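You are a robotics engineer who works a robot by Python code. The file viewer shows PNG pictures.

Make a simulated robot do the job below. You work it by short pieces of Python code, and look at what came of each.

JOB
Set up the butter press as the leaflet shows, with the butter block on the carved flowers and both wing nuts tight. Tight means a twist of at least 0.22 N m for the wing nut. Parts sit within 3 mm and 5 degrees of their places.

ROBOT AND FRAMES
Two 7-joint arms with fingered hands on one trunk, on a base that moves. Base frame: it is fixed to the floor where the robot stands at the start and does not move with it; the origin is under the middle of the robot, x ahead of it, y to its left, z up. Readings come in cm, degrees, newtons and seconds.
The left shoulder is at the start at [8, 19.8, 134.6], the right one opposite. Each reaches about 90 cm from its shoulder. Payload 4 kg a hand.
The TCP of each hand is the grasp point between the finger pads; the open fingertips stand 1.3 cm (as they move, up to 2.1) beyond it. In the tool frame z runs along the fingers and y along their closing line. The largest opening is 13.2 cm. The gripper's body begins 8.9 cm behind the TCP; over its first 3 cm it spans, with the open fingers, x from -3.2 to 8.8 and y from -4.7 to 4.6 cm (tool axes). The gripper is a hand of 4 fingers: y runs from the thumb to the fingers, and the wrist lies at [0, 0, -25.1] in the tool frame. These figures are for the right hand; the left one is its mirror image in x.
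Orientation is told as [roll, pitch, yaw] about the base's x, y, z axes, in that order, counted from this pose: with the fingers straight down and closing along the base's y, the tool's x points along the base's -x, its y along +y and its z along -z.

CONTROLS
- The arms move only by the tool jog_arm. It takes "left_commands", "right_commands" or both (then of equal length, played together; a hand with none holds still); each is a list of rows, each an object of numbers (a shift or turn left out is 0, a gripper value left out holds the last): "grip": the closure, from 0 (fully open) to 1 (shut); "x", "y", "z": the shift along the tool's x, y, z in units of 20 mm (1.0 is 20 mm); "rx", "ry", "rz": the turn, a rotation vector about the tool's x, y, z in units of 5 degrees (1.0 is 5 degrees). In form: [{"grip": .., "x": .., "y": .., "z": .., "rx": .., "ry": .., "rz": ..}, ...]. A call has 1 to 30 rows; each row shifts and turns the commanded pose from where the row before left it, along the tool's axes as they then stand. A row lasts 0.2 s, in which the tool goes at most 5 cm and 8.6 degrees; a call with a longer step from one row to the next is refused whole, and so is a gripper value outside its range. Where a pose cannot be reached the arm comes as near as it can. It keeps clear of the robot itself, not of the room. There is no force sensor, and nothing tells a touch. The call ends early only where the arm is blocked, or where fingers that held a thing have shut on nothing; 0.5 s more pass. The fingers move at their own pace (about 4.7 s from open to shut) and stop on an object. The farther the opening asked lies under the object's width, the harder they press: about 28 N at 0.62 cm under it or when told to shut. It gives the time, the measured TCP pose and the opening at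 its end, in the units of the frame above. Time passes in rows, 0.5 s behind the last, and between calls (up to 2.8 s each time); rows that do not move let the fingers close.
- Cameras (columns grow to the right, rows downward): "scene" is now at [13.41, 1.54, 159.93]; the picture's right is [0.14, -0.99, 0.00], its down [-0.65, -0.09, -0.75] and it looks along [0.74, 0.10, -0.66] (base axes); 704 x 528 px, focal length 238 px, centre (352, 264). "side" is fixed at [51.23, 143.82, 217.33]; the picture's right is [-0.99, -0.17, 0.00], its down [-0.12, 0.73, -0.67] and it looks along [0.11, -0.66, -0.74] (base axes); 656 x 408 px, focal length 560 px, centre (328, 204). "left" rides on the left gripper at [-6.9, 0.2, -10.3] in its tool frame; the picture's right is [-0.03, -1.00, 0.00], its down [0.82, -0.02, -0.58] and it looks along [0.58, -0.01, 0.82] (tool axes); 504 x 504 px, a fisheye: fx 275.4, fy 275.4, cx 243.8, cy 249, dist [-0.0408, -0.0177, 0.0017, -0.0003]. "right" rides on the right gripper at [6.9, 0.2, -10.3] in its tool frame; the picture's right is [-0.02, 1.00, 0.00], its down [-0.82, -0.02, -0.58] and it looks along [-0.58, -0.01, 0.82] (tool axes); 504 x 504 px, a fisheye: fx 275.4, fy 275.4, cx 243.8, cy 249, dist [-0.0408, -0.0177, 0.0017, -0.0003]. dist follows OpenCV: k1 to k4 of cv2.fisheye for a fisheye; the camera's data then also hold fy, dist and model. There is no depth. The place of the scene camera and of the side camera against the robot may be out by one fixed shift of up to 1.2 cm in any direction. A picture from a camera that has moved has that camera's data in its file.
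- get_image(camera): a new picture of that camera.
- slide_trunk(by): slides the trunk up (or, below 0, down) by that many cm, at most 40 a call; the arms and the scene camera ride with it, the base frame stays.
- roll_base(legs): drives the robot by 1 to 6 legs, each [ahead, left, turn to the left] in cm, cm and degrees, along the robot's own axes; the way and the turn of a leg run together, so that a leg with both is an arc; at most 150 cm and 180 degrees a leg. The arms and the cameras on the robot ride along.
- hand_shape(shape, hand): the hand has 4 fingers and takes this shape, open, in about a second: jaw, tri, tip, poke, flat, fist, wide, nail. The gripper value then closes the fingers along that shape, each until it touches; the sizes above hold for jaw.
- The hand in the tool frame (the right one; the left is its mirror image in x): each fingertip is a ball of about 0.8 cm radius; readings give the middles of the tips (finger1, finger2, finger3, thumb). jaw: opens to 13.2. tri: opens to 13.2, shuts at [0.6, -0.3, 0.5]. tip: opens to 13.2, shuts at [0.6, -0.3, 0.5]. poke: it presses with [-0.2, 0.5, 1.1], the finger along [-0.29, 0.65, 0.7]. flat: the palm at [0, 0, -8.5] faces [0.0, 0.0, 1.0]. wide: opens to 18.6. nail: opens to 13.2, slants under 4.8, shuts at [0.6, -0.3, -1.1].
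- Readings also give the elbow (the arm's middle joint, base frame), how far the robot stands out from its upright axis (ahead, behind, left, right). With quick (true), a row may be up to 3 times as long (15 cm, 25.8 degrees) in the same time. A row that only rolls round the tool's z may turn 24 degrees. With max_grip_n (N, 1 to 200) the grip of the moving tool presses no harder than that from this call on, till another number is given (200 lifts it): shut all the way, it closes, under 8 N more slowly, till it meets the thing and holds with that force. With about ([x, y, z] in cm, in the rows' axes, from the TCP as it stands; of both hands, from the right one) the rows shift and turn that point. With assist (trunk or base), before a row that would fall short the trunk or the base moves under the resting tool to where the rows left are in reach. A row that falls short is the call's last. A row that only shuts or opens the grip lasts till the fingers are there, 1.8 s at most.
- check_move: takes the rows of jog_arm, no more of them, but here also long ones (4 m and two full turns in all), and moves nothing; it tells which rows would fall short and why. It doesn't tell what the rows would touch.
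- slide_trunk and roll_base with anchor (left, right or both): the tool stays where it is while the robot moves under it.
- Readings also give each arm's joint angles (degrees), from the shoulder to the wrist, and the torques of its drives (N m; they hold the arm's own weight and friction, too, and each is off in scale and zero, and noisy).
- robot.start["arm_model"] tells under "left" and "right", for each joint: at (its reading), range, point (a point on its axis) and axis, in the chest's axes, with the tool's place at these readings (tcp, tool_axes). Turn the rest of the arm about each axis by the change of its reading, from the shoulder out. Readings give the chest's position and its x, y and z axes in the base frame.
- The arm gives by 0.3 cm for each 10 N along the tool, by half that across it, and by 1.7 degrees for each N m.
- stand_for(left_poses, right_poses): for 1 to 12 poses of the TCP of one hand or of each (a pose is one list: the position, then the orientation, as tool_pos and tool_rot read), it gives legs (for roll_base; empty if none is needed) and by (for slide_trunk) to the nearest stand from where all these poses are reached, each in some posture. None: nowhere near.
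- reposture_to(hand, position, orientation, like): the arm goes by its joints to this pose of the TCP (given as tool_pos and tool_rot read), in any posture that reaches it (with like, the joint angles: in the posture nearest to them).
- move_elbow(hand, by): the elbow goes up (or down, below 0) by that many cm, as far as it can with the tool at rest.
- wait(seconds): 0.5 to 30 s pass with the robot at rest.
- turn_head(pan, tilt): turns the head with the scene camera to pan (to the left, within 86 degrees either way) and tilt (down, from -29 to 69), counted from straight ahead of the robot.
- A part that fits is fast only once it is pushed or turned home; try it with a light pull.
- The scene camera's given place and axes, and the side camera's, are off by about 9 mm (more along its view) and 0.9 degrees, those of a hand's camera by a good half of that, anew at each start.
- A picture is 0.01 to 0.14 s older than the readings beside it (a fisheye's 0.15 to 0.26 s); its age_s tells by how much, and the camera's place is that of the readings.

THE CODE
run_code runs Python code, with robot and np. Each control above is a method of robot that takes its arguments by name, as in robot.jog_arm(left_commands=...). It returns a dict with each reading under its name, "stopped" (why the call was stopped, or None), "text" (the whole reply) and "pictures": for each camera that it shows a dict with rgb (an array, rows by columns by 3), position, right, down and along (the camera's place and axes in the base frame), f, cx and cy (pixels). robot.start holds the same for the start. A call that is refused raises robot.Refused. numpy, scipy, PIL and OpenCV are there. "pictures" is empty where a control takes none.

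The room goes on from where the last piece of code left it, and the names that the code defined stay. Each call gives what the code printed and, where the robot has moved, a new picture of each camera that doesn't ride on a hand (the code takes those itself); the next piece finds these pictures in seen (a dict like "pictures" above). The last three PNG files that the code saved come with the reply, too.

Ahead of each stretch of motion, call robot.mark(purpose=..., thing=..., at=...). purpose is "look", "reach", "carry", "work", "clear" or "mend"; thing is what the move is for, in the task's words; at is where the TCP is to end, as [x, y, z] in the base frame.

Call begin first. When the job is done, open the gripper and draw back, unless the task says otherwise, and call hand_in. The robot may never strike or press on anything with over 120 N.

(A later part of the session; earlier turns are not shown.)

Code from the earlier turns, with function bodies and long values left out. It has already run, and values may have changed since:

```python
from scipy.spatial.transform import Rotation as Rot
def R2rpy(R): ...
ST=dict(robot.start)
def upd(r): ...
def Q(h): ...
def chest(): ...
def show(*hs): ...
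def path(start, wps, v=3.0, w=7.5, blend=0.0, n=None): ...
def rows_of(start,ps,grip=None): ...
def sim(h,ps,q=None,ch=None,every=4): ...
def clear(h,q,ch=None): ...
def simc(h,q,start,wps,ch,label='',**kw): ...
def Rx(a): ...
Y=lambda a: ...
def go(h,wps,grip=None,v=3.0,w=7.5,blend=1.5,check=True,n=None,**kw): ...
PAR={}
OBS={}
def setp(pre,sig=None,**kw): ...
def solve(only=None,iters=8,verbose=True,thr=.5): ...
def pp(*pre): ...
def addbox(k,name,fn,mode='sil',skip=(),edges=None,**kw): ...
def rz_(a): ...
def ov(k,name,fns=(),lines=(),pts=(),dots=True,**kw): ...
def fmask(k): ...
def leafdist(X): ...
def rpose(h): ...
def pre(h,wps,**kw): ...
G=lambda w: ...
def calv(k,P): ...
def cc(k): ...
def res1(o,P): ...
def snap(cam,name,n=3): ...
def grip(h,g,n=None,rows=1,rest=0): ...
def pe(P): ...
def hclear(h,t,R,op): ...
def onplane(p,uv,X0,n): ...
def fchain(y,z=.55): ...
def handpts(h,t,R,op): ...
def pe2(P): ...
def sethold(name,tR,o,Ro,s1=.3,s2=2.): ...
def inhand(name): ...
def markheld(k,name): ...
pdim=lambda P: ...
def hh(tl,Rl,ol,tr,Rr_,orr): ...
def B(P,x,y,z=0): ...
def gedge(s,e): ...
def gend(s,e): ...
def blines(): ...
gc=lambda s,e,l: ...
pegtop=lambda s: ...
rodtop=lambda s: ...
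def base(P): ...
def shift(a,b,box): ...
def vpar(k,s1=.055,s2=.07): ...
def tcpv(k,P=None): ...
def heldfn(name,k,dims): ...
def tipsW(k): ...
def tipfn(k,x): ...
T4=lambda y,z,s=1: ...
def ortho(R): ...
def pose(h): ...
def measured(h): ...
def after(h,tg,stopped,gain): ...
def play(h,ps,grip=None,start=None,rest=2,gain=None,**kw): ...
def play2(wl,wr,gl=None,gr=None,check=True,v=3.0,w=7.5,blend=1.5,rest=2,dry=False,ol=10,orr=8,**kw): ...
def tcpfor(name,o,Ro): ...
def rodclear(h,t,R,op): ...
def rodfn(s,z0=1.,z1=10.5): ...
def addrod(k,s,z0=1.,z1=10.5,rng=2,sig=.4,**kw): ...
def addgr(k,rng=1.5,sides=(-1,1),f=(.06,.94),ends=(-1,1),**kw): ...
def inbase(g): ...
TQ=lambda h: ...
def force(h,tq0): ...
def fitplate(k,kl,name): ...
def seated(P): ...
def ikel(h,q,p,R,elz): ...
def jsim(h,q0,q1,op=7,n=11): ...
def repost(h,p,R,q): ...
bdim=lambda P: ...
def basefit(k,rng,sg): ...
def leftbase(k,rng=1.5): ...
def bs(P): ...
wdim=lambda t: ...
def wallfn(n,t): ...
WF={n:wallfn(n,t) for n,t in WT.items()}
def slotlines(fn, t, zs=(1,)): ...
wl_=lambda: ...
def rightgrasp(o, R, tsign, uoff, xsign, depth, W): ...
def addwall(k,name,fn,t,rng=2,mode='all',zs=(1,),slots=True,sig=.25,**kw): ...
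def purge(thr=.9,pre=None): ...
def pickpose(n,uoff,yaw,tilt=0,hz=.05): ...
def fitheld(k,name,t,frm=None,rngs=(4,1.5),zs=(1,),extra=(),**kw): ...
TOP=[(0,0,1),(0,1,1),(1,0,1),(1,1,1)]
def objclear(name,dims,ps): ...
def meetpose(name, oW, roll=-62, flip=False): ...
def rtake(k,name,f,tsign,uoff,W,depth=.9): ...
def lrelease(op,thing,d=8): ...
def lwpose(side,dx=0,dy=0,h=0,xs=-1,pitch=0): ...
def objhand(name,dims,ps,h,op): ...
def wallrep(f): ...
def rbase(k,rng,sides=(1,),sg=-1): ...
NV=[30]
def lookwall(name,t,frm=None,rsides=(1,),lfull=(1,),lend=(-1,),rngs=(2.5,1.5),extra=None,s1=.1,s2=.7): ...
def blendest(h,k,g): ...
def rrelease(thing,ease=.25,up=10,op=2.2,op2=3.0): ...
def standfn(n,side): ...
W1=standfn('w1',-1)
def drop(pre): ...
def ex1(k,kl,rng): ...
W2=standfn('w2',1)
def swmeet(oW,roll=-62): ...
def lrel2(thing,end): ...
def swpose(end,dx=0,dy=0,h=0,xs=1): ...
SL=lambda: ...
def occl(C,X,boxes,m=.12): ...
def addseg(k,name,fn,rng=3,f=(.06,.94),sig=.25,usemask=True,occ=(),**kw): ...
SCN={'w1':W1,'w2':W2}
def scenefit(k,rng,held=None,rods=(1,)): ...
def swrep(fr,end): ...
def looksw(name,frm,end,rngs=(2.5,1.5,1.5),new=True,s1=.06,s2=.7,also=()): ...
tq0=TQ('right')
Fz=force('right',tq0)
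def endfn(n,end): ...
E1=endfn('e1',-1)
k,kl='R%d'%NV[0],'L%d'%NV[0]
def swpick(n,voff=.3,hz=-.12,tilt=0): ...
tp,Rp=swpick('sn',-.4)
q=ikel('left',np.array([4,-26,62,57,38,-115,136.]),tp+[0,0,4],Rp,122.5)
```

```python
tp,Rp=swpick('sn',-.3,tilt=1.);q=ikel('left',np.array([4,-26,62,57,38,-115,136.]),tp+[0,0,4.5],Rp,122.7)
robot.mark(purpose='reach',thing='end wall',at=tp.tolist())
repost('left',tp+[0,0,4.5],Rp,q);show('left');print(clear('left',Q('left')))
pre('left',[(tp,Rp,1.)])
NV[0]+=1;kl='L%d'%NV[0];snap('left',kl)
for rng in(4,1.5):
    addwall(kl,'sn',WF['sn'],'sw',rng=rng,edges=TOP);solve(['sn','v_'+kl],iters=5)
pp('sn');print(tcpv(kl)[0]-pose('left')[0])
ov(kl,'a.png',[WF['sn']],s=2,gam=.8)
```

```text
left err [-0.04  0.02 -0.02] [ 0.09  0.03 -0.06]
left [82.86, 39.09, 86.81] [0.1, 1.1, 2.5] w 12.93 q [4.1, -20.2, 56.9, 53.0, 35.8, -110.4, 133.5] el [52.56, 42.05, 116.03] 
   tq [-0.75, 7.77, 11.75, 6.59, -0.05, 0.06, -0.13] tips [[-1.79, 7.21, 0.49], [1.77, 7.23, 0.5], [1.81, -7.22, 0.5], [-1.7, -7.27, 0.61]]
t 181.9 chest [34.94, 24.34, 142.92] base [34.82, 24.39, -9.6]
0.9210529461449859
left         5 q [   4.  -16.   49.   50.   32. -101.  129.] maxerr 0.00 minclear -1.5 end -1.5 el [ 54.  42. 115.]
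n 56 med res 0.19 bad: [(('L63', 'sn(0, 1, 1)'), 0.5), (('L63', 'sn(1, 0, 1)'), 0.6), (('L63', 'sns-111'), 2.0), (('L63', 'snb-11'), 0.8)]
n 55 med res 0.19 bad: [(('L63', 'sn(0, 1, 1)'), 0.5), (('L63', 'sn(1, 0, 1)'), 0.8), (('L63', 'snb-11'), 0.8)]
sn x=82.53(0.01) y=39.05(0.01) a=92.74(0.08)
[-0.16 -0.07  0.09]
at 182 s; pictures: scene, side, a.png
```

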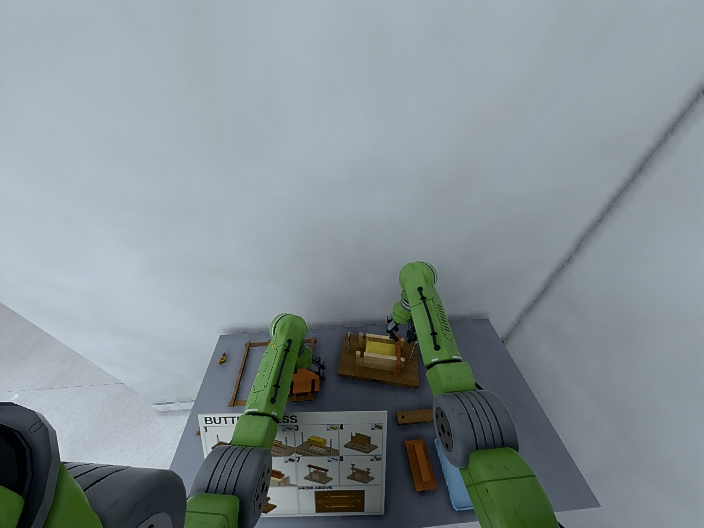

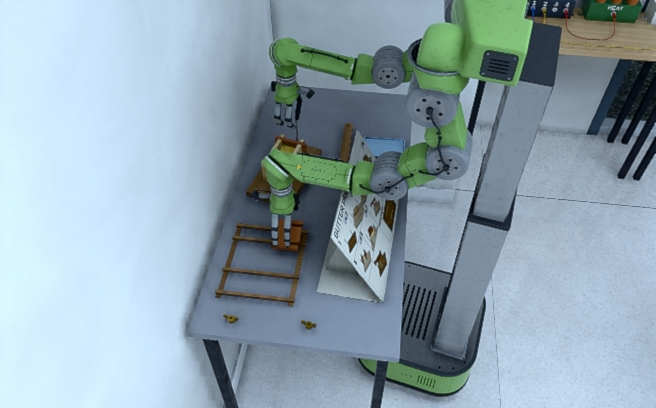

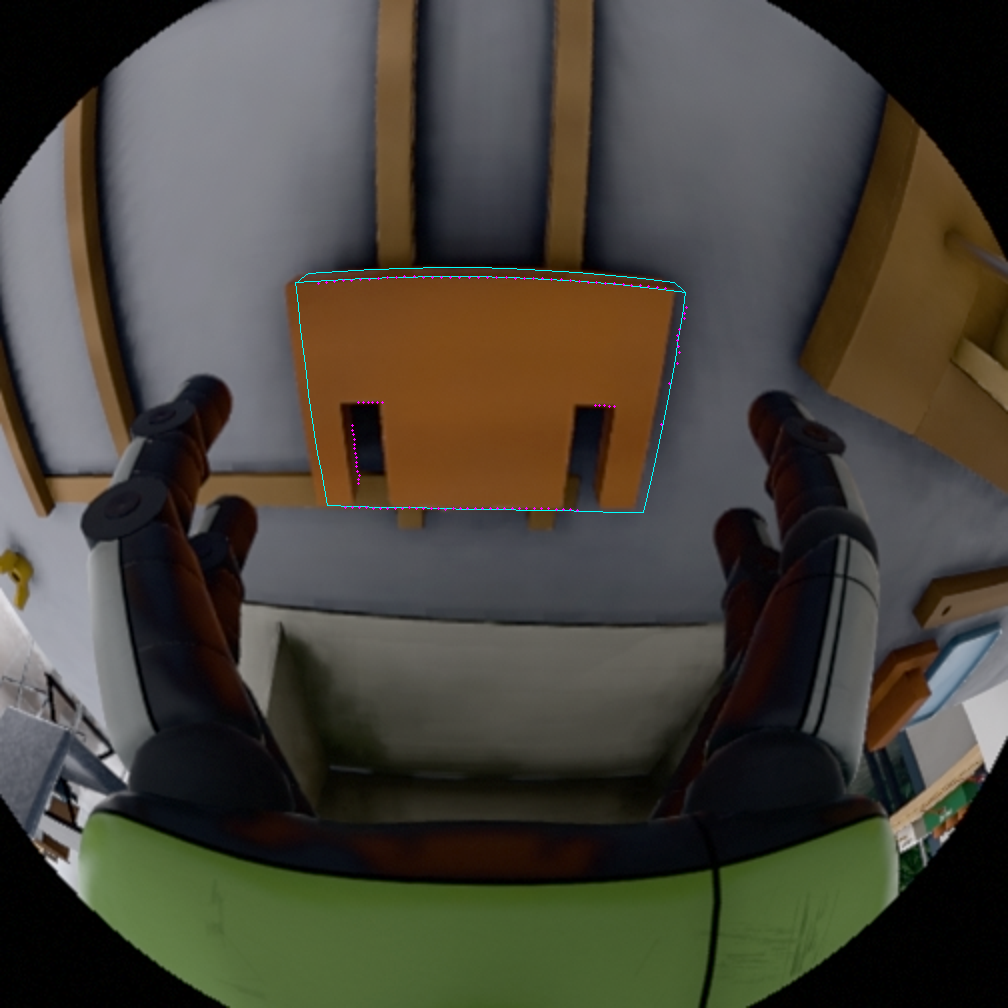

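```python
for kk in list(OBS):
    if kk[0]==kl: del OBS[kk]
r=upd(robot.move_elbow(hand='left',by=7));print(r['text'][:200]);show('left');print(clear('left',Q('left')))
pre('left',[(tp,Rp,1.)])
NV[0]+=1;kl='L%d'%NV[0];snap('left',kl)
for rng in(6,1.5):
    addwall(kl,'sn',WF['sn'],'sw',rng=rng,edges=TOP,slots=rng<2);solve(['v_'+kl],iters=5)
solve(['sn','v_'+kl],iters=5)
pp('sn');print(tcpv(kl)[0]-pose('left')[0])
ov(kl,'a.png',[WF['sn']],s=2,gam=.8)
```

```text
t: 183.2
left_tool_pos: [82.88, 39.05, 86.83]
left_tool_rot: [0.0, 1.0, 2.4]
left_gripper_width: 12.93
left_shape: jaw
left_fingertips: [[-1.79, 7.21, 0.49], [1.77, 7.23, 0.5], [1.81, -7.22, 0.5], [-1
left [82.88, 39.05, 86.83] [0.0, 1.0, 2.4] w 12.93 q [4.1, -26.5, 84.9, 18.7, 28.0, -93.2, 125.5] el [54.5, 41.7, 122.51] 
   tq [-0.31, 7.61, 12.54, 6.21, 0.02, -0.07, -0.07] tips [[-1.79, 7.21, 0.49], [1.77, 7.23, 0.5], [1.81, -7.22, 0.5], [-1.7, -7.27, 0.61]]
t 183.2 chest [35.01, 24.38, 143.29] base [34.82, 24.39, -9.6]
4.7364376744266385
left         5 q [  4. -21.  75.  17.  25. -86. 123.] maxerr 0.01 minclear 1.9 end 1.9 el [ 56.  42. 121.]
n 4 med res 0.23 bad: [(('L64', 'sn(0, 0, 1)'), 4.4)]
n 10 med res 0.16 bad: []
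n 59 med res 0.16 bad: []
sn x=82.53(0.01) y=39.05(0.00) a=92.50(0.07)
[ 0.02 -0.06  0.12]
at 183 s; pictures: scene, side, a.png
```

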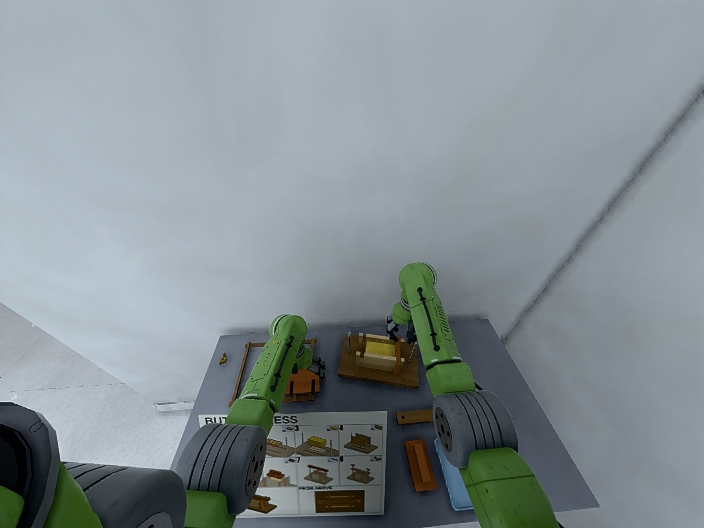

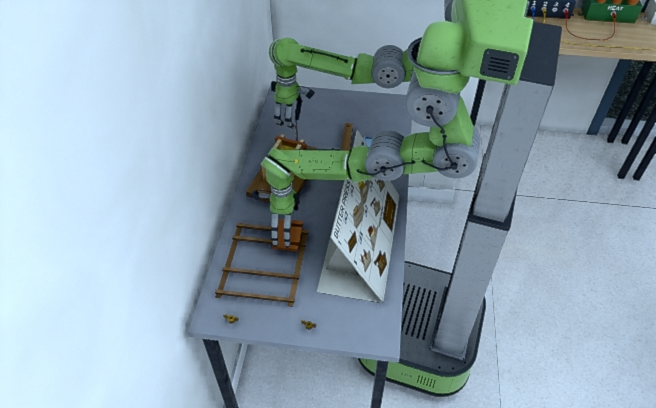

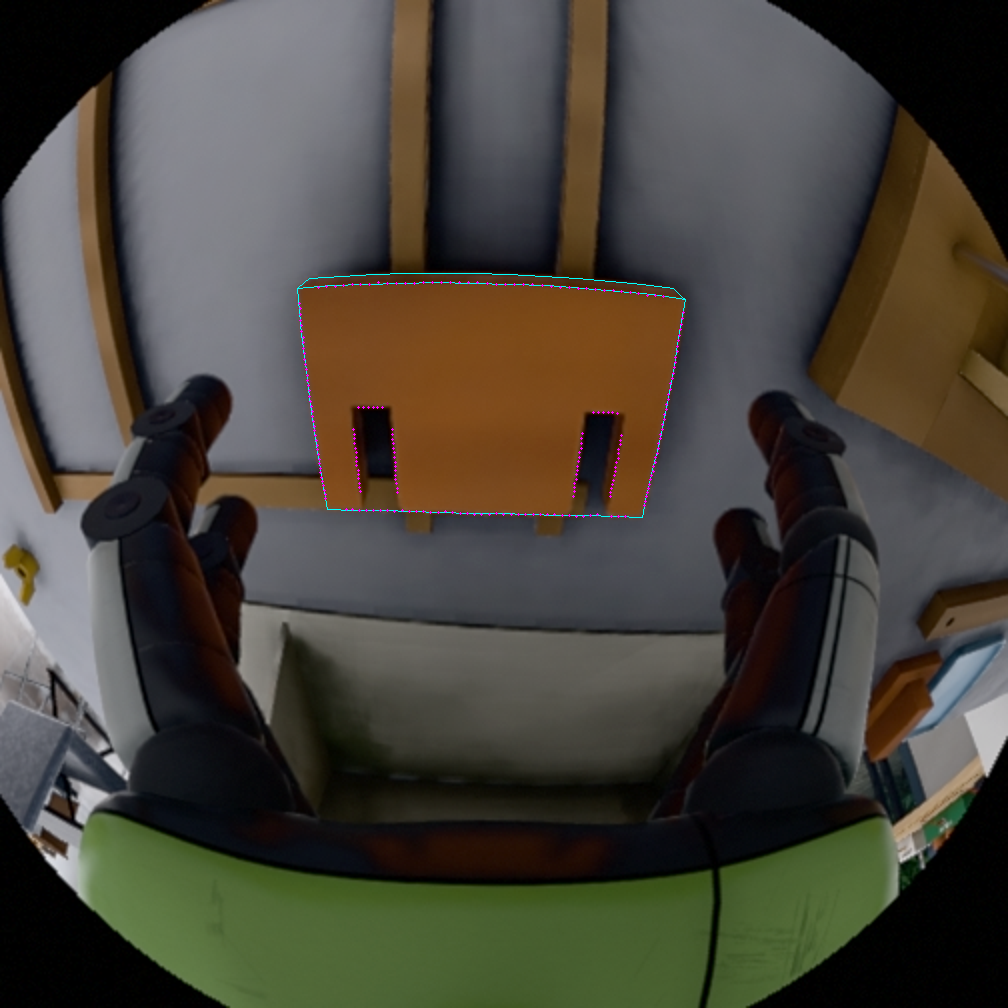

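```python
blendest('left',kl,.8)
tp,Rp=swpick('sn',-.3,hz=-.12,tilt=1.)
go('left',[(tp,Rp,1.2)],blend=0);print('clear',clear('left',Q('left')))
NV[0]+=1;kl='L%d'%NV[0];snap('left',kl)
for rng in(3,1.5):
    addwall(kl,'sn',WF['sn'],'sw',rng=rng,edges=TOP);solve(['v_'+kl],iters=5)
o,R,_,_=WF['sn'](PAR);tw=(tipsW(kl)-o)@R;print('tips in wall frame\n',tw)
assert abs(tw[:,0].mean())<.25 and -.4<tw[:,2].mean()<.03
grip('left',G(10.7),9,rest=2)
NV[0]+=1;kl='L%d'%NV[0];snap('left',kl)
sethold('hsn',tcpv(kl),o,R)
f=fitheld(kl,'hsn','sw',edges=TOP);o,R,_,_=f(PAR);print('tips in wall frame\n',(tipsW(kl)-o)@R)
t,Rr=pose('left');robot.mark(purpose='carry',thing='end wall',at=[84,27.5,105.6])
go('left',[(t+[0,0,1.6],Rr,.55)],blend=0);show('left')
NV[0]+=1;kl='L%d'%NV[0];snap('left',kl)
f=fitheld(kl,'hsn2','sw','hsn',edges=TOP);o,R,_,_=f(PAR);print('tips in wall frame\n',(tipsW(kl)-o)@R)
ov(kl,'a.png',[f],s=2,gam=.8)
```

```text
left err [-0.05  0.03 -0.05] [ 0.07  0.12 -0.1 ]
clear 1.900573620118867
n 10 med res 0.12 bad: []
n 10 med res 0.12 bad: []
tips in wall frame
 [[ 7.2  -2.03 -0.08]
 [ 7.22  1.53 -0.02]
 [-7.23  1.58 -0.04]
 [-7.28 -1.92 -0.22]]
left [82.81, 39.11, 82.45] [0.0, 0.9, 2.4] w 10.84 q [4.0, -20.7, 75.1, 17.1, 25.1, -85.9, 122.6] el [55.6, 41.8, 120.95] 
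   tq [-0.37, 8.37, 12.34, 5.69, -0.1, -0.06, -0.06] tips [[-1.82, 6.08, 0.57], [1.84, 6.07, 0.52], [1.8, -6.2, 0.52], [-1.78, -6.23, 0.66]]
t 186.3 chest [35.01, 24.38, 143.29] base [34.82, 24.39, -9.6]
n 6 med res 0.15 bad: []
hsn 0=0.29(0.01) 1=-0.04(0.01) 2=0.43(0.02) 3=-0.11(0.35) 4=0.17(0.25) 5=0.25(0.19)
tips in wall frame
 [[ 6.12 -2.08 -0.17]
 [ 6.1   1.57 -0.07]
 [-6.17  1.49 -0.06]
 [-6.19 -2.09 -0.25]]
left err [ 0.11  0.07 -0.05] [ 0.05 -0.05 -0.12]
left [82.94, 39.17, 83.97] [0.0, 0.9, 2.4] w 10.91 q [4.1, -22.8, 78.5, 17.7, 26.1, -88.4, 123.5] el [55.02, 41.97, 121.27] 
   tq [-0.28, 9.02, 12.53, 5.75, 0.01, -0.02, -0.08] tips [[-1.82, 6.08, 0.57], [1.87, 6.15, 0.52], [1.8, -6.2, 0.52], [-1.78, -6.23, 0.66]]
t 187.5 chest [35.02, 24.39, 143.29] base [34.82, 24.39, -9.6]
n 6 med res 0.25 bad: []
hsn2 0=0.30(0.01) 1=-0.03(0.01) 2=0.49(0.02) 3=0.04(0.36) 4=0.44(0.25) 5=0.07(0.22)
tips in wall frame
 [[ 6.12 -2.09 -0.1 ]
 [ 6.18  1.6  -0.02]
 [-6.17  1.47 -0.02]
 [-6.19 -2.11 -0.19]]
at 188 s; pictures: scene, side, a.png
```

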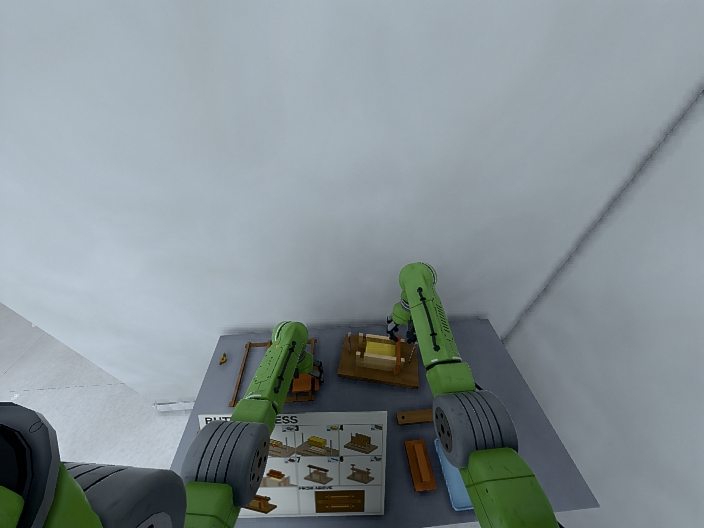

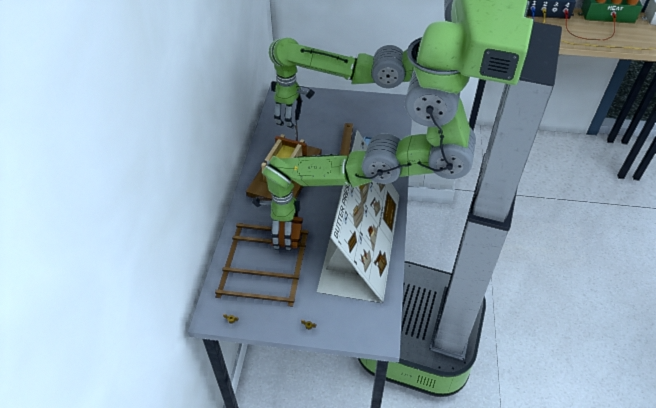

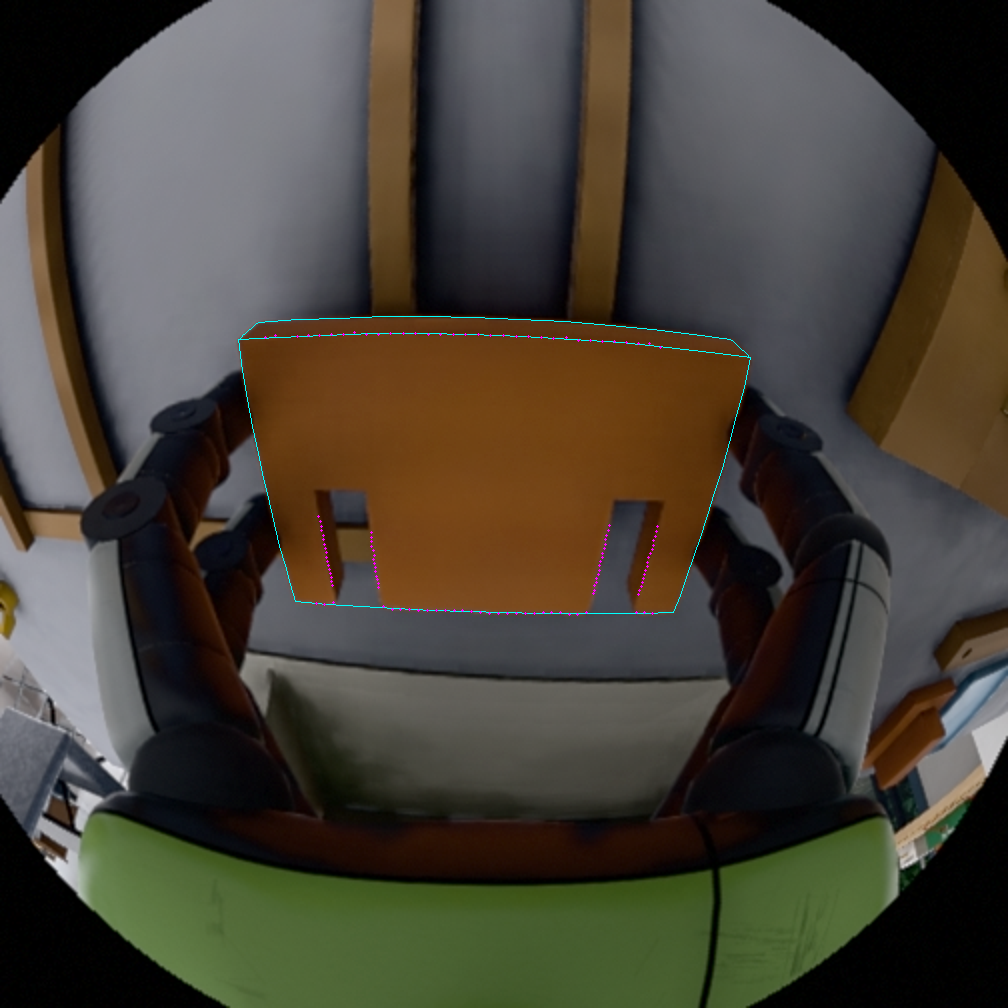

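```python
for kk,nm in(('L%d'%(NV[0]-1),'hsn'),(kl,'hsn2')):
    g=heldfn(nm,kk,wdim('sw'));addbox(kk,nm,g,rng=1.5,edges=TOP,usemask=False)
    for n_,h in slotlines(g,'sw').items(): addseg(kk,nm+n_,h,rng=1.5,f=(.2,.8),usemask=False)
    solve([nm],iters=5);print(inhand(nm)[0],R2rpy(inhand(nm)[1]))
oW,RW=swmeet([84,27,106]);tm,Rm=tcpfor('hsn2',oW,RW);t,Rr=pose('left')
wl=[(t+[1.5,0,7],Rr),(tm,Rm)];sim('left',path(pose('left'),wl),every=2);pre('left',wl)
```

```text
n 10 med res 0.12 bad: []
[ 0.28 -0.03  0.43] [  0.98  -0.04 -89.82]
n 10 med res 0.22 bad: []
[ 0.28 -0.03  0.47] [  0.66   0.28 -89.75]
0 [83. 39. 87.] [0. 1. 3.] q [  4. -25.  84.  18.  28. -93. 125.] e0.00 el [ 55.  42. 122.] wr [ 84.  39. 112.]
2 [84. 39. 92.] [-2. -1. -1.] q [  5. -29.  92.  20.  32. -98. 124.] e0.00 el [ 54.  42. 124.] wr [ 84.  39. 117.]
4 [84. 37. 94.] [ -8.  -8. -12.] q [  7. -39.  95.  31.  38. -95. 108.] e0.00 el [ 51.  42. 124.] wr [ 81.  41. 118.]
6 [84. 35. 96.] [-12. -17. -22.] q [ 10. -45.  95.  40.  46. -94.  92.] e0.00 el [ 49.  43. 123.] wr [ 80.  43. 119.]
8 [84. 34. 98.] [-15. -26. -32.] q [ 13. -48.  95.  44.  56. -95.  77.] e0.00 el [ 48.  43. 123.] wr [ 79.  45. 120.]
10 [ 84.  32. 100.] [-16. -35. -43.] q [ 17. -47.  94.  44.  68. -99.  63.] e0.00 el [ 48.  43. 123.] wr [ 79.  47. 120.]
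12 [ 84.  31. 102.] [-15. -45. -55.] q [  19.  -43.   92.   42.   80. -105.   52.] e0.00 el [ 49.  43. 123.] wr [ 80.  48. 119.]
14 [ 84.  29. 104.] [-10. -54. -69.] q [  20.  -37.   89.   37.   91. -113.   43.] e0.00 el [ 51.  44. 123.] wr [ 81.  49. 119.]
16 [ 84.  27. 106.] [ -0. -61. -89.] q [  19.  -28.   86.   31.  103. -122.   36.] e0.00 el [ 54.  44. 123.] wr [ 84.  49. 119.]
left         17 q [  19.  -28.   86.   31.  103. -122.   36.] maxerr 0.00 minclear 4.8 end 7.0 el [ 54.  44. 123.]
at 188 s; pictures: none, as the robot has not moved
```

```python
oW,RW=swmeet([85.5,27.5,106]);tm,Rm=tcpfor('hsn2',oW,RW);t,Rr=pose('left')
tR,RR=rightgrasp(oW,RW,-1,0,-1,.7,PAR['sw.W'])
wl=[(t+[3.5,0,7],Rr),(tm,Rm)];wr=[(tR-4*RR[:,2],RR)]
pl,pr=play2(wl,wr,dry=True,ol=11.1,orr=3.4);pre('left',wl)
oc=objclear('hsn2',wdim('sw'),pl);rc=min(rodclear('left',*p,11) for p in pl);print(oc,rc);assert oc.min()>3 and rc>2.5
robot.mark(purpose='carry',thing='end wall',at=tm.tolist())
play2(wl,wr,gr=G(3.4),ol=11.1,orr=3.4);show()
NV[0]+=1;k,kl='R%d'%NV[0],'L%d'%NV[0];snap('right',k);snap('left',kl)
f=fitheld(kl,'hsn3','sw','hsn2',edges=TOP,usemask=False)
ov(kl,'a.png',[f],s=2,gam=.8);ov(k,'b.png',[f],s=2,gam=.8)
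```

```text
rows 17 hand-hand 4.5
left         17 q [  20.  -23.   85.   27.  102. -121.   35.] maxerr 0.00 minclear 4.7 end 7.2 el [ 56.  44. 123.]
[14.3  7.3 10.4] 7.915409185100279
rows 17 hand-hand 4.5
left err [-0.02  0.1   0.04] [-0.    0.23  0.27]
right err [0.06 0.01 0.12] [ 0.03  0.09 -0.04]
left [85.46, 27.85, 106.45] [-0.7, -61.3, -88.8] w 10.84 q [19.9, -23.2, 81.8, 32.6, 103.9, -123.4, 39.4] el [55.21, 44.17, 121.43] 
   tq [-0.48, 9.42, 12.9, 6.05, 1.04, 0.67, -0.05] tips [[-1.82, 6.08, 0.57], [1.87, 6.15, 0.52], [1.8, -6.2, 0.52], [-1.78, -6.23, 0.66]]
right [85.47, 23.82, 112.96] [28.1, 0.1, 0.0] w 3.24 q [-19.7, 0.3, 81.8, 29.9, 76.9, -132.2, -21.9] el [55.87, 6.74, 127.3] 
   tq [0.86, 14.06, 11.72, 5.94, 0.44, 0.46, -0.04] tips [[1.82, 2.49, 0.57], [-1.85, 2.47, 0.48], [-1.79, -2.53, 0.5], [1.75, -2.53, 0.55]]
t 191.8 chest [34.89, 24.51, 142.61] base [34.82, 24.39, -9.6]
n 10 med res 0.24 bad: []
hsn3 0=0.28(0.01) 1=-0.03(0.01) 2=0.45(0.01) 3=-0.22(0.22) 4=-0.40(0.16) 5=0.02(0.13)
at 192 s; pictures: scene, side, a.png, b.png
```

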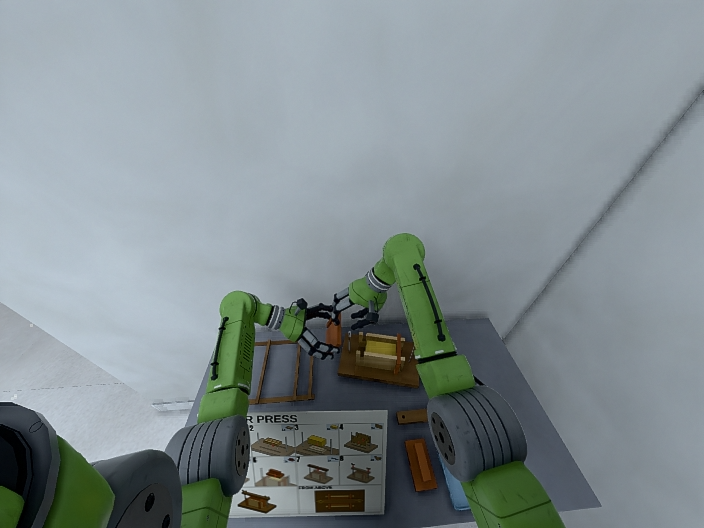

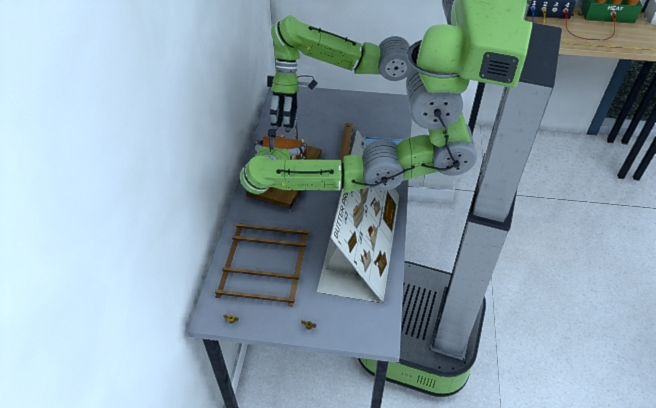

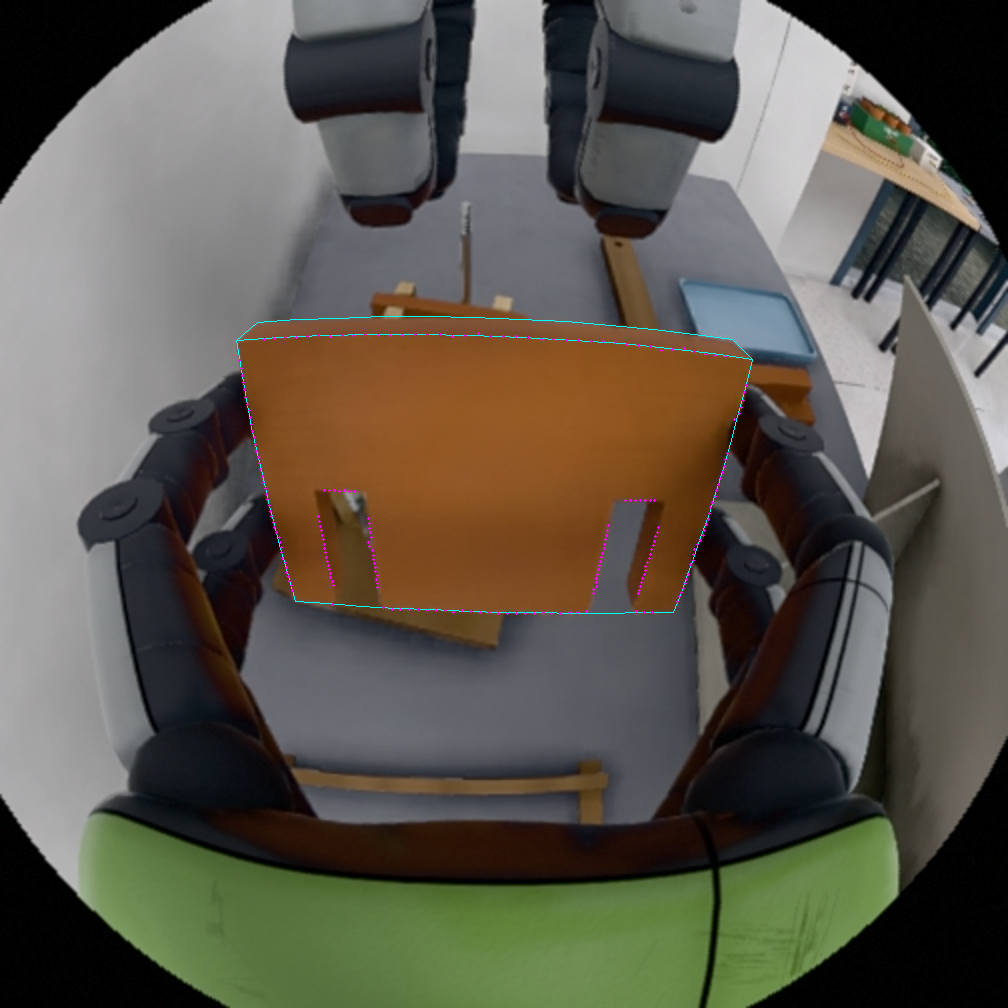

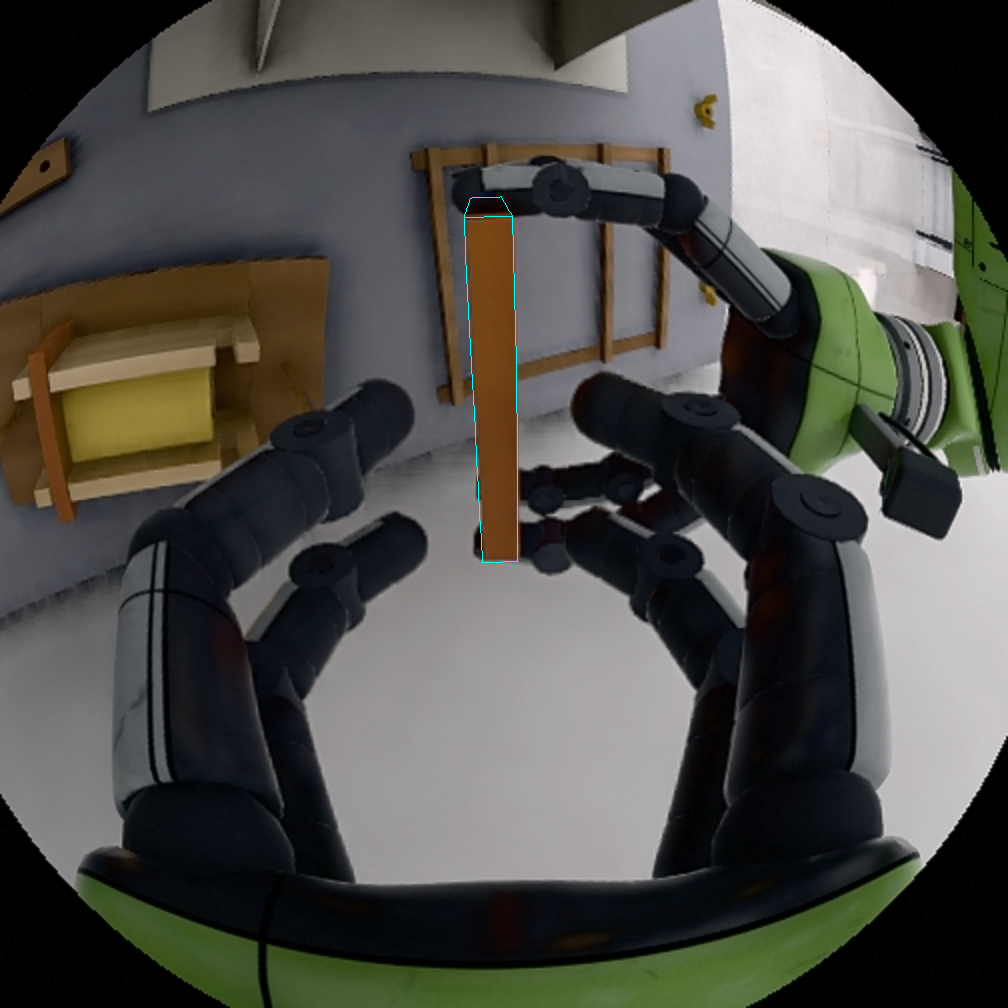

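```python
o,R,tR,RR=rtake(k,'hsn3',f,-1,0,PAR['sw.W'],depth=.8)
robot.mark(purpose='reach',thing='end wall',at=tR.tolist())
go('right',[(tR,RR,1.4)],grip=G(2.6),blend=0)
NV[0]+=1;k='R%d'%NV[0];snap('right',k)
for rng in(2.5,1.5): addbox(k,'hsn3',f,rng=rng,mode='all',minc=5);solve(['v_'+k],verbose=False,iters=5)
o,R,_,_=f(PAR);tw=(tipsW(k)-o)@R;print('tips in wall frame\n',tw)
e=tw.mean(0);assert abs(e[2])<.4 and -3.35<e[1]<-2.9
t,Rr=pose('right');tg=(t-e[0]*R[:,0]-e[2]*R[:,2]-(e[1]+3.12)*R[:,1],Rr)
rows=rows_of((t,Rr),[tg],G(1.9))+[{'grip':G(.7)},{'x':0.},{'x':0.}]
r=upd(robot.jog_arm(right_commands=rows,max_grip_n=16));after('right',tg,r['stopped'],0);show('right')
assert .8<ST['right_gripper_width']<1.3
lrel2('end wall',np.array([87,36.5,106.]))
NV[0]+=1;k,kl='R%d'%NV[0],'L%d'%NV[0];snap('right',k);snap('left',kl)
sethold('rsn',tcpv(k),o,R,.2,1.5);fr=heldfn('rsn',k,wdim('sw'))
for rng in(4,2,1.5):
    addbox(k,'rsn',fr,rng=rng,mode='all',minc=5);addwall(kl,'rsn',fr,'sw',rng=rng,minc=5);solve(['rsn','v_'+k,'v_'+kl],iters=5,thr=.6)
pp('rsn');o,R,_,_=fr(PAR);print('tips in wall frame\n',(tipsW(k)-o)@R);print(tcpv(k)[0]-pose('right')[0])
ov(kl,'a.png',[fr,W1,W2],s=2,gam=.8);ov(k,'b.png',[fr,W1,W2],s=2,gam=.8)
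```

```text
step [0.15 0.11 4.17]
right err [-0.12 -0.02  0.02] [0.21 0.03 0.06]
tips in wall frame
 [[-1.88 -3.17  2.16]
 [ 1.79 -3.12  2.19]
 [ 1.79 -3.18 -1.97]
 [-1.89 -3.14 -2.01]]
right err [-0.13  0.12 -0.06] [ 0.25 -0.07  0.09]
right [85.47, 25.96, 109.16] [27.8, -0.1, 0.5] w 1.04 q [-22.3, -0.1, 75.9, 32.8, 71.7, -125.5, -26.3] el [55.79, 7.5, 125.22] 
   tq [1.32, 14.06, 12.77, 6.38, 0.24, 0.21, 0.0] tips [[1.75, 1.1, 0.38], [-1.72, 1.1, 0.37], [-1.81, -1.09, 0.39], [1.79, -1.04, 0.4]]
t 194.8 chest [34.91, 24.52, 142.61] base [34.82, 24.39, -9.6]
left err [ 0.17  0.05 -0.05] [-0.    0.11  0.12]
left [87.13, 36.54, 105.96] [-0.8, -61.4, -88.7] w 13.03 q [30.6, -10.8, 77.4, 21.5, 110.5, -136.5, 39.7] el [58.3, 47.88, 122.98] 
   tq [-0.39, 10.89, 12.67, 6.06, 0.85, 0.61, -0.07] tips [[-1.82, 7.34, 0.53], [1.8, 7.28, 0.56], [1.8, -7.24, 0.48], [-1.76, -7.3, 0.6]]
right [85.39, 25.89, 109.26] [27.8, -0.1, 0.5] w 1.04 q [-22.2, -0.2, 76.0, 32.9, 71.8, -125.6, -26.3] el [55.79, 7.5, 125.22] 
   tq [0.13, 14.25, 12.13, 6.22, 0.45, 0.56, 0.02] tips [[1.75, 1.1, 0.38], [-1.72, 1.1, 0.37], [-1.81, -1.09, 0.39], [1.79, -1.04, 0.4]]
t 197.8 chest [34.9, 24.51, 142.61] base [34.82, 24.39, -9.6]
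n 17 med res 0.22 bad: [(('L70', 'rsns111'), 1.9)]
n 17 med res 0.16 bad: []
n 17 med res 0.16 bad: []
rsn 0=-0.13(0.01) 1=-0.03(0.01) 2=3.68(0.01) 3=-0.02(0.12) 4=0.02(0.07) 5=-0.02(0.07)
tips in wall frame
 [[-1.88 -3.3   1.12]
 [ 1.59 -3.31  1.12]
 [ 1.68 -3.29 -1.07]
 [-1.92 -3.27 -1.02]]
[-0.12 -0.01  0.01]
at 198 s; pictures: scene, side, a.png, b.png
```

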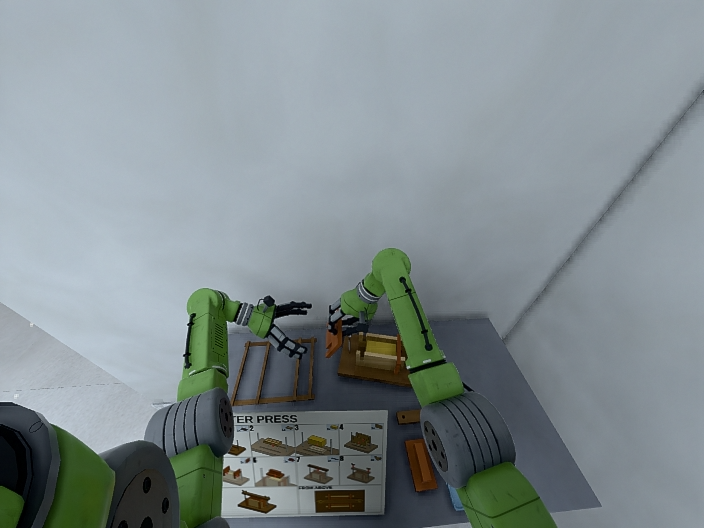

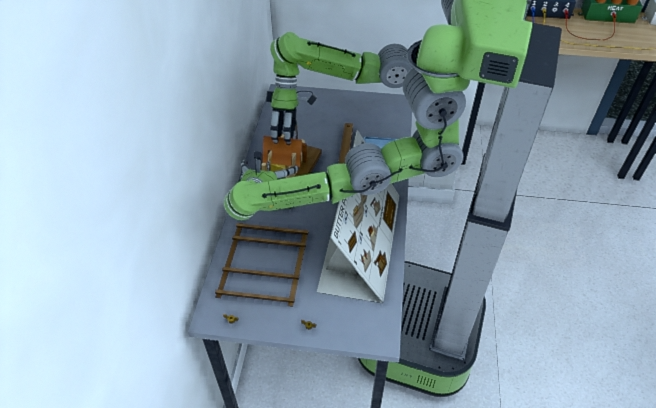

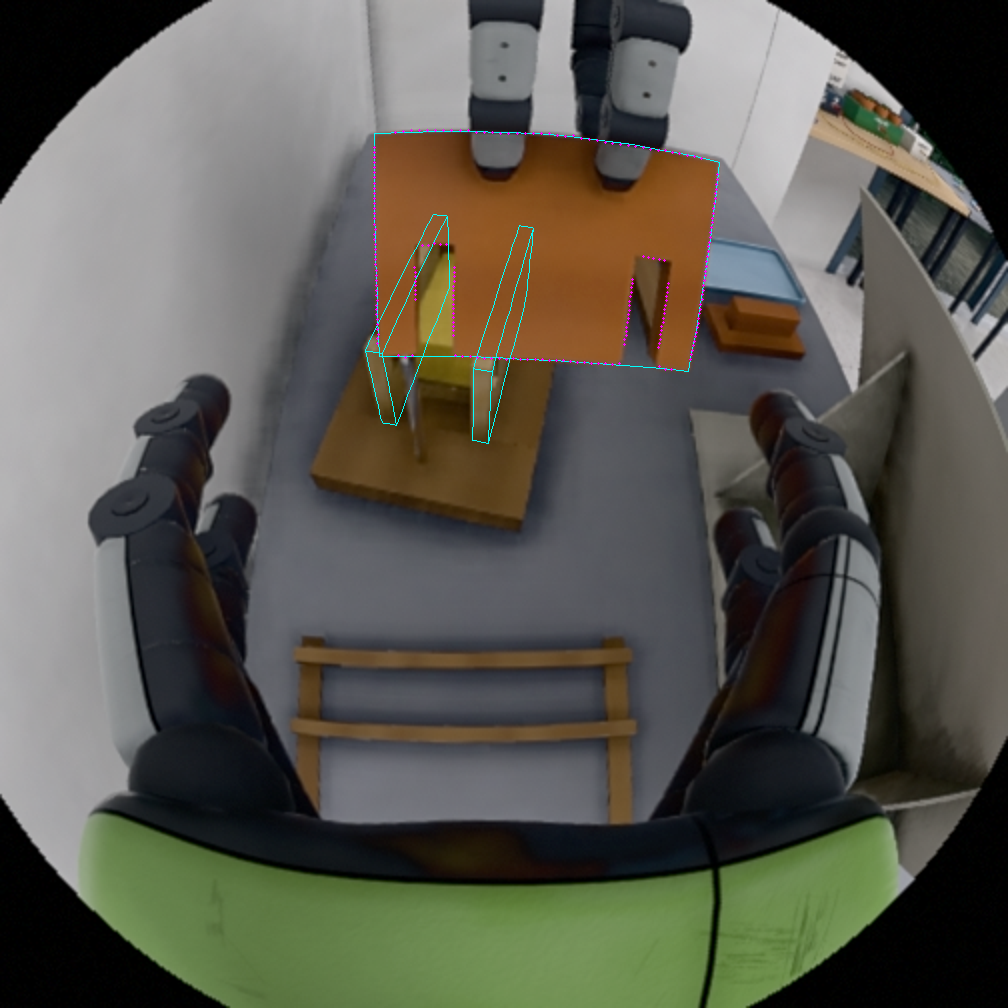

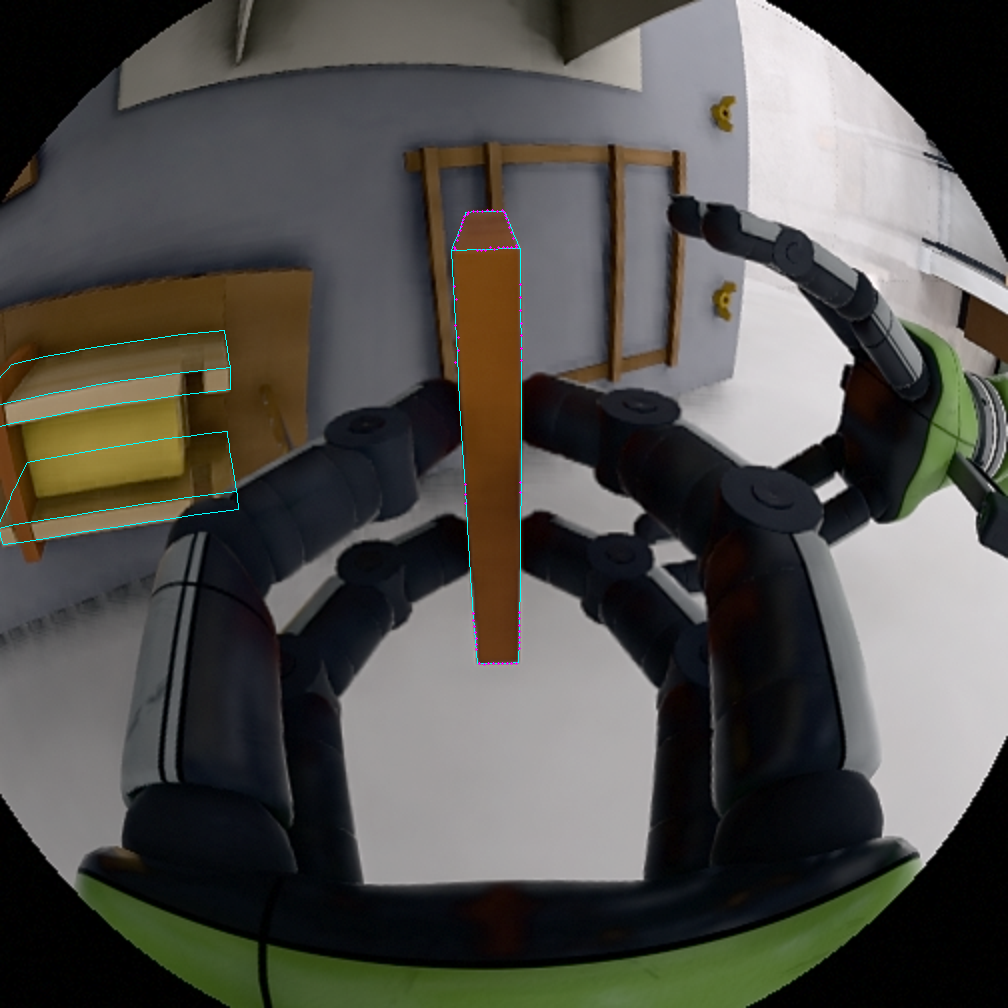

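```python
blendest('right',k,.5)
tg=tcpfor('rsn',*swpose(1,h=8.4,xs=-1));print(tg[0],R2rpy(tg[1]))
via=(tg[0]+[-1.,.6,6.5],tg[1])
ps=path(pose('right'),[via,tg+(1.8,)],blend=1.5);oc=objclear('rsn',wdim('sw'),ps);print(oc,objhand('rsn',wdim('sw'),ps,'left',13),min(rodclear('right',*p,1.2) for p in ps));pre('right',[via,tg]);assert oc[1]>3
robot.mark(purpose='carry',thing='end wall',at=tcpfor('rsn',*swpose(1,xs=-1))[0].tolist())
go('right',[via,tg+(1.8,)]);show('right')
k,kl,fr=looksw('rsn2','rsn',1,rngs=(3.5,2,1.5),s1=.1,s2=1.)
```

```text
[90.64 18.03 98.81] [  0.12  -0.01 -10.97]
[15.4  2.1  6.7] 8.5 2.7533122522672007
right        7 q [ -25.   19.   51.   26.   40. -118.  -24.] maxerr 0.00 minclear 10.8 end 10.8 el [ 61.  10. 124.]
Traceback (most recent call last):
  File "code117", line 5, in <module>
    ps=path(pose('right'),[via,tg+(1.8,)],blend=1.5);oc=objclear('rsn',wdim('sw'),ps);print(oc,objhand('rsn',wdim('sw'),ps,'left',13),min(rodclear('right',*p,1.2) for p in ps));pre('right',[via,tg]);assert oc[1]>3
                                                                                                                                                                                                              ^^^^^^^
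AssertionError
at 198 s; pictures: none, as the robot has not moved
```

```python
via=(tg[0]+[-1.,-.2,8.2],Rx(4)@tg[1])
ps=path(pose('right'),[via,tg+(1.8,)],blend=1.2);oc=objclear('rsn',wdim('sw'),ps);print(oc);pre('right',[via,tg]);assert oc[1]>2.8
robot.mark(purpose='carry',thing='end wall',at=tcpfor('rsn',*swpose(1,xs=-1))[0].tolist())
go('right',[via,tg+(1.8,)],blend=1.2);show('right')
k,kl,fr=looksw('rsn2','rsn',1,rngs=(3.5,2,1.5),s1=.1,s2=1.)
```

```text
[15.5  3.4  6.7]
right        7 q [ -25.   19.   51.   26.   40. -118.  -23.] maxerr 0.00 minclear 10.8 end 10.8 el [ 61.  10. 124.]
right err [-0.03 -0.04  0.01] [ 0.15 -0.22  0.08]
right [90.63, 17.95, 98.85] [0.3, -0.2, -10.9] w 1.04 q [-25.0, 18.0, 52.3, 25.9, 39.8, -117.8, -23.9] el [60.75, 9.58, 124.44] 
   tq [0.53, 16.51, 12.47, 6.76, -0.04, 0.1, 0.0] tips [[1.75, 1.1, 0.38], [-1.72, 1.1, 0.37], [-1.81, -1.09, 0.39], [1.79, -1.04, 0.4]]
t 200.2 chest [34.87, 24.56, 142.59] base [34.82, 24.39, -9.6]
n 55 med res 0.16 bad: [(('R71', 'e1(1, 0, 0)'), 0.7), (('L71', 'w2(0, 1, 1)'), 0.6), (('L71', 'base(2, 1, 0)'), 0.6), (('L71', 'base(2, 1, 1)'), 0.5), (('L71', 'rsn2(1, 0, 1)'), 0.8)]
rsn2 0=-0.15(0.01) 1=-0.00(0.01) 2=3.68(0.01) 3=-0.39(0.10) 4=0.05(0.06) 5=-0.05(0.06)
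far  foot dx,dy,h [0.07 0.06 8.34]  slot top [ 0.03  0.07 12.37]
near foot dx,dy,h [0.05 0.08 8.33]  slot top [ 0.01  0.08 12.36]
vis-est [-0.08  0.03 -0.07]
at 200 s; pictures: scene, side, a.png, b.png
```

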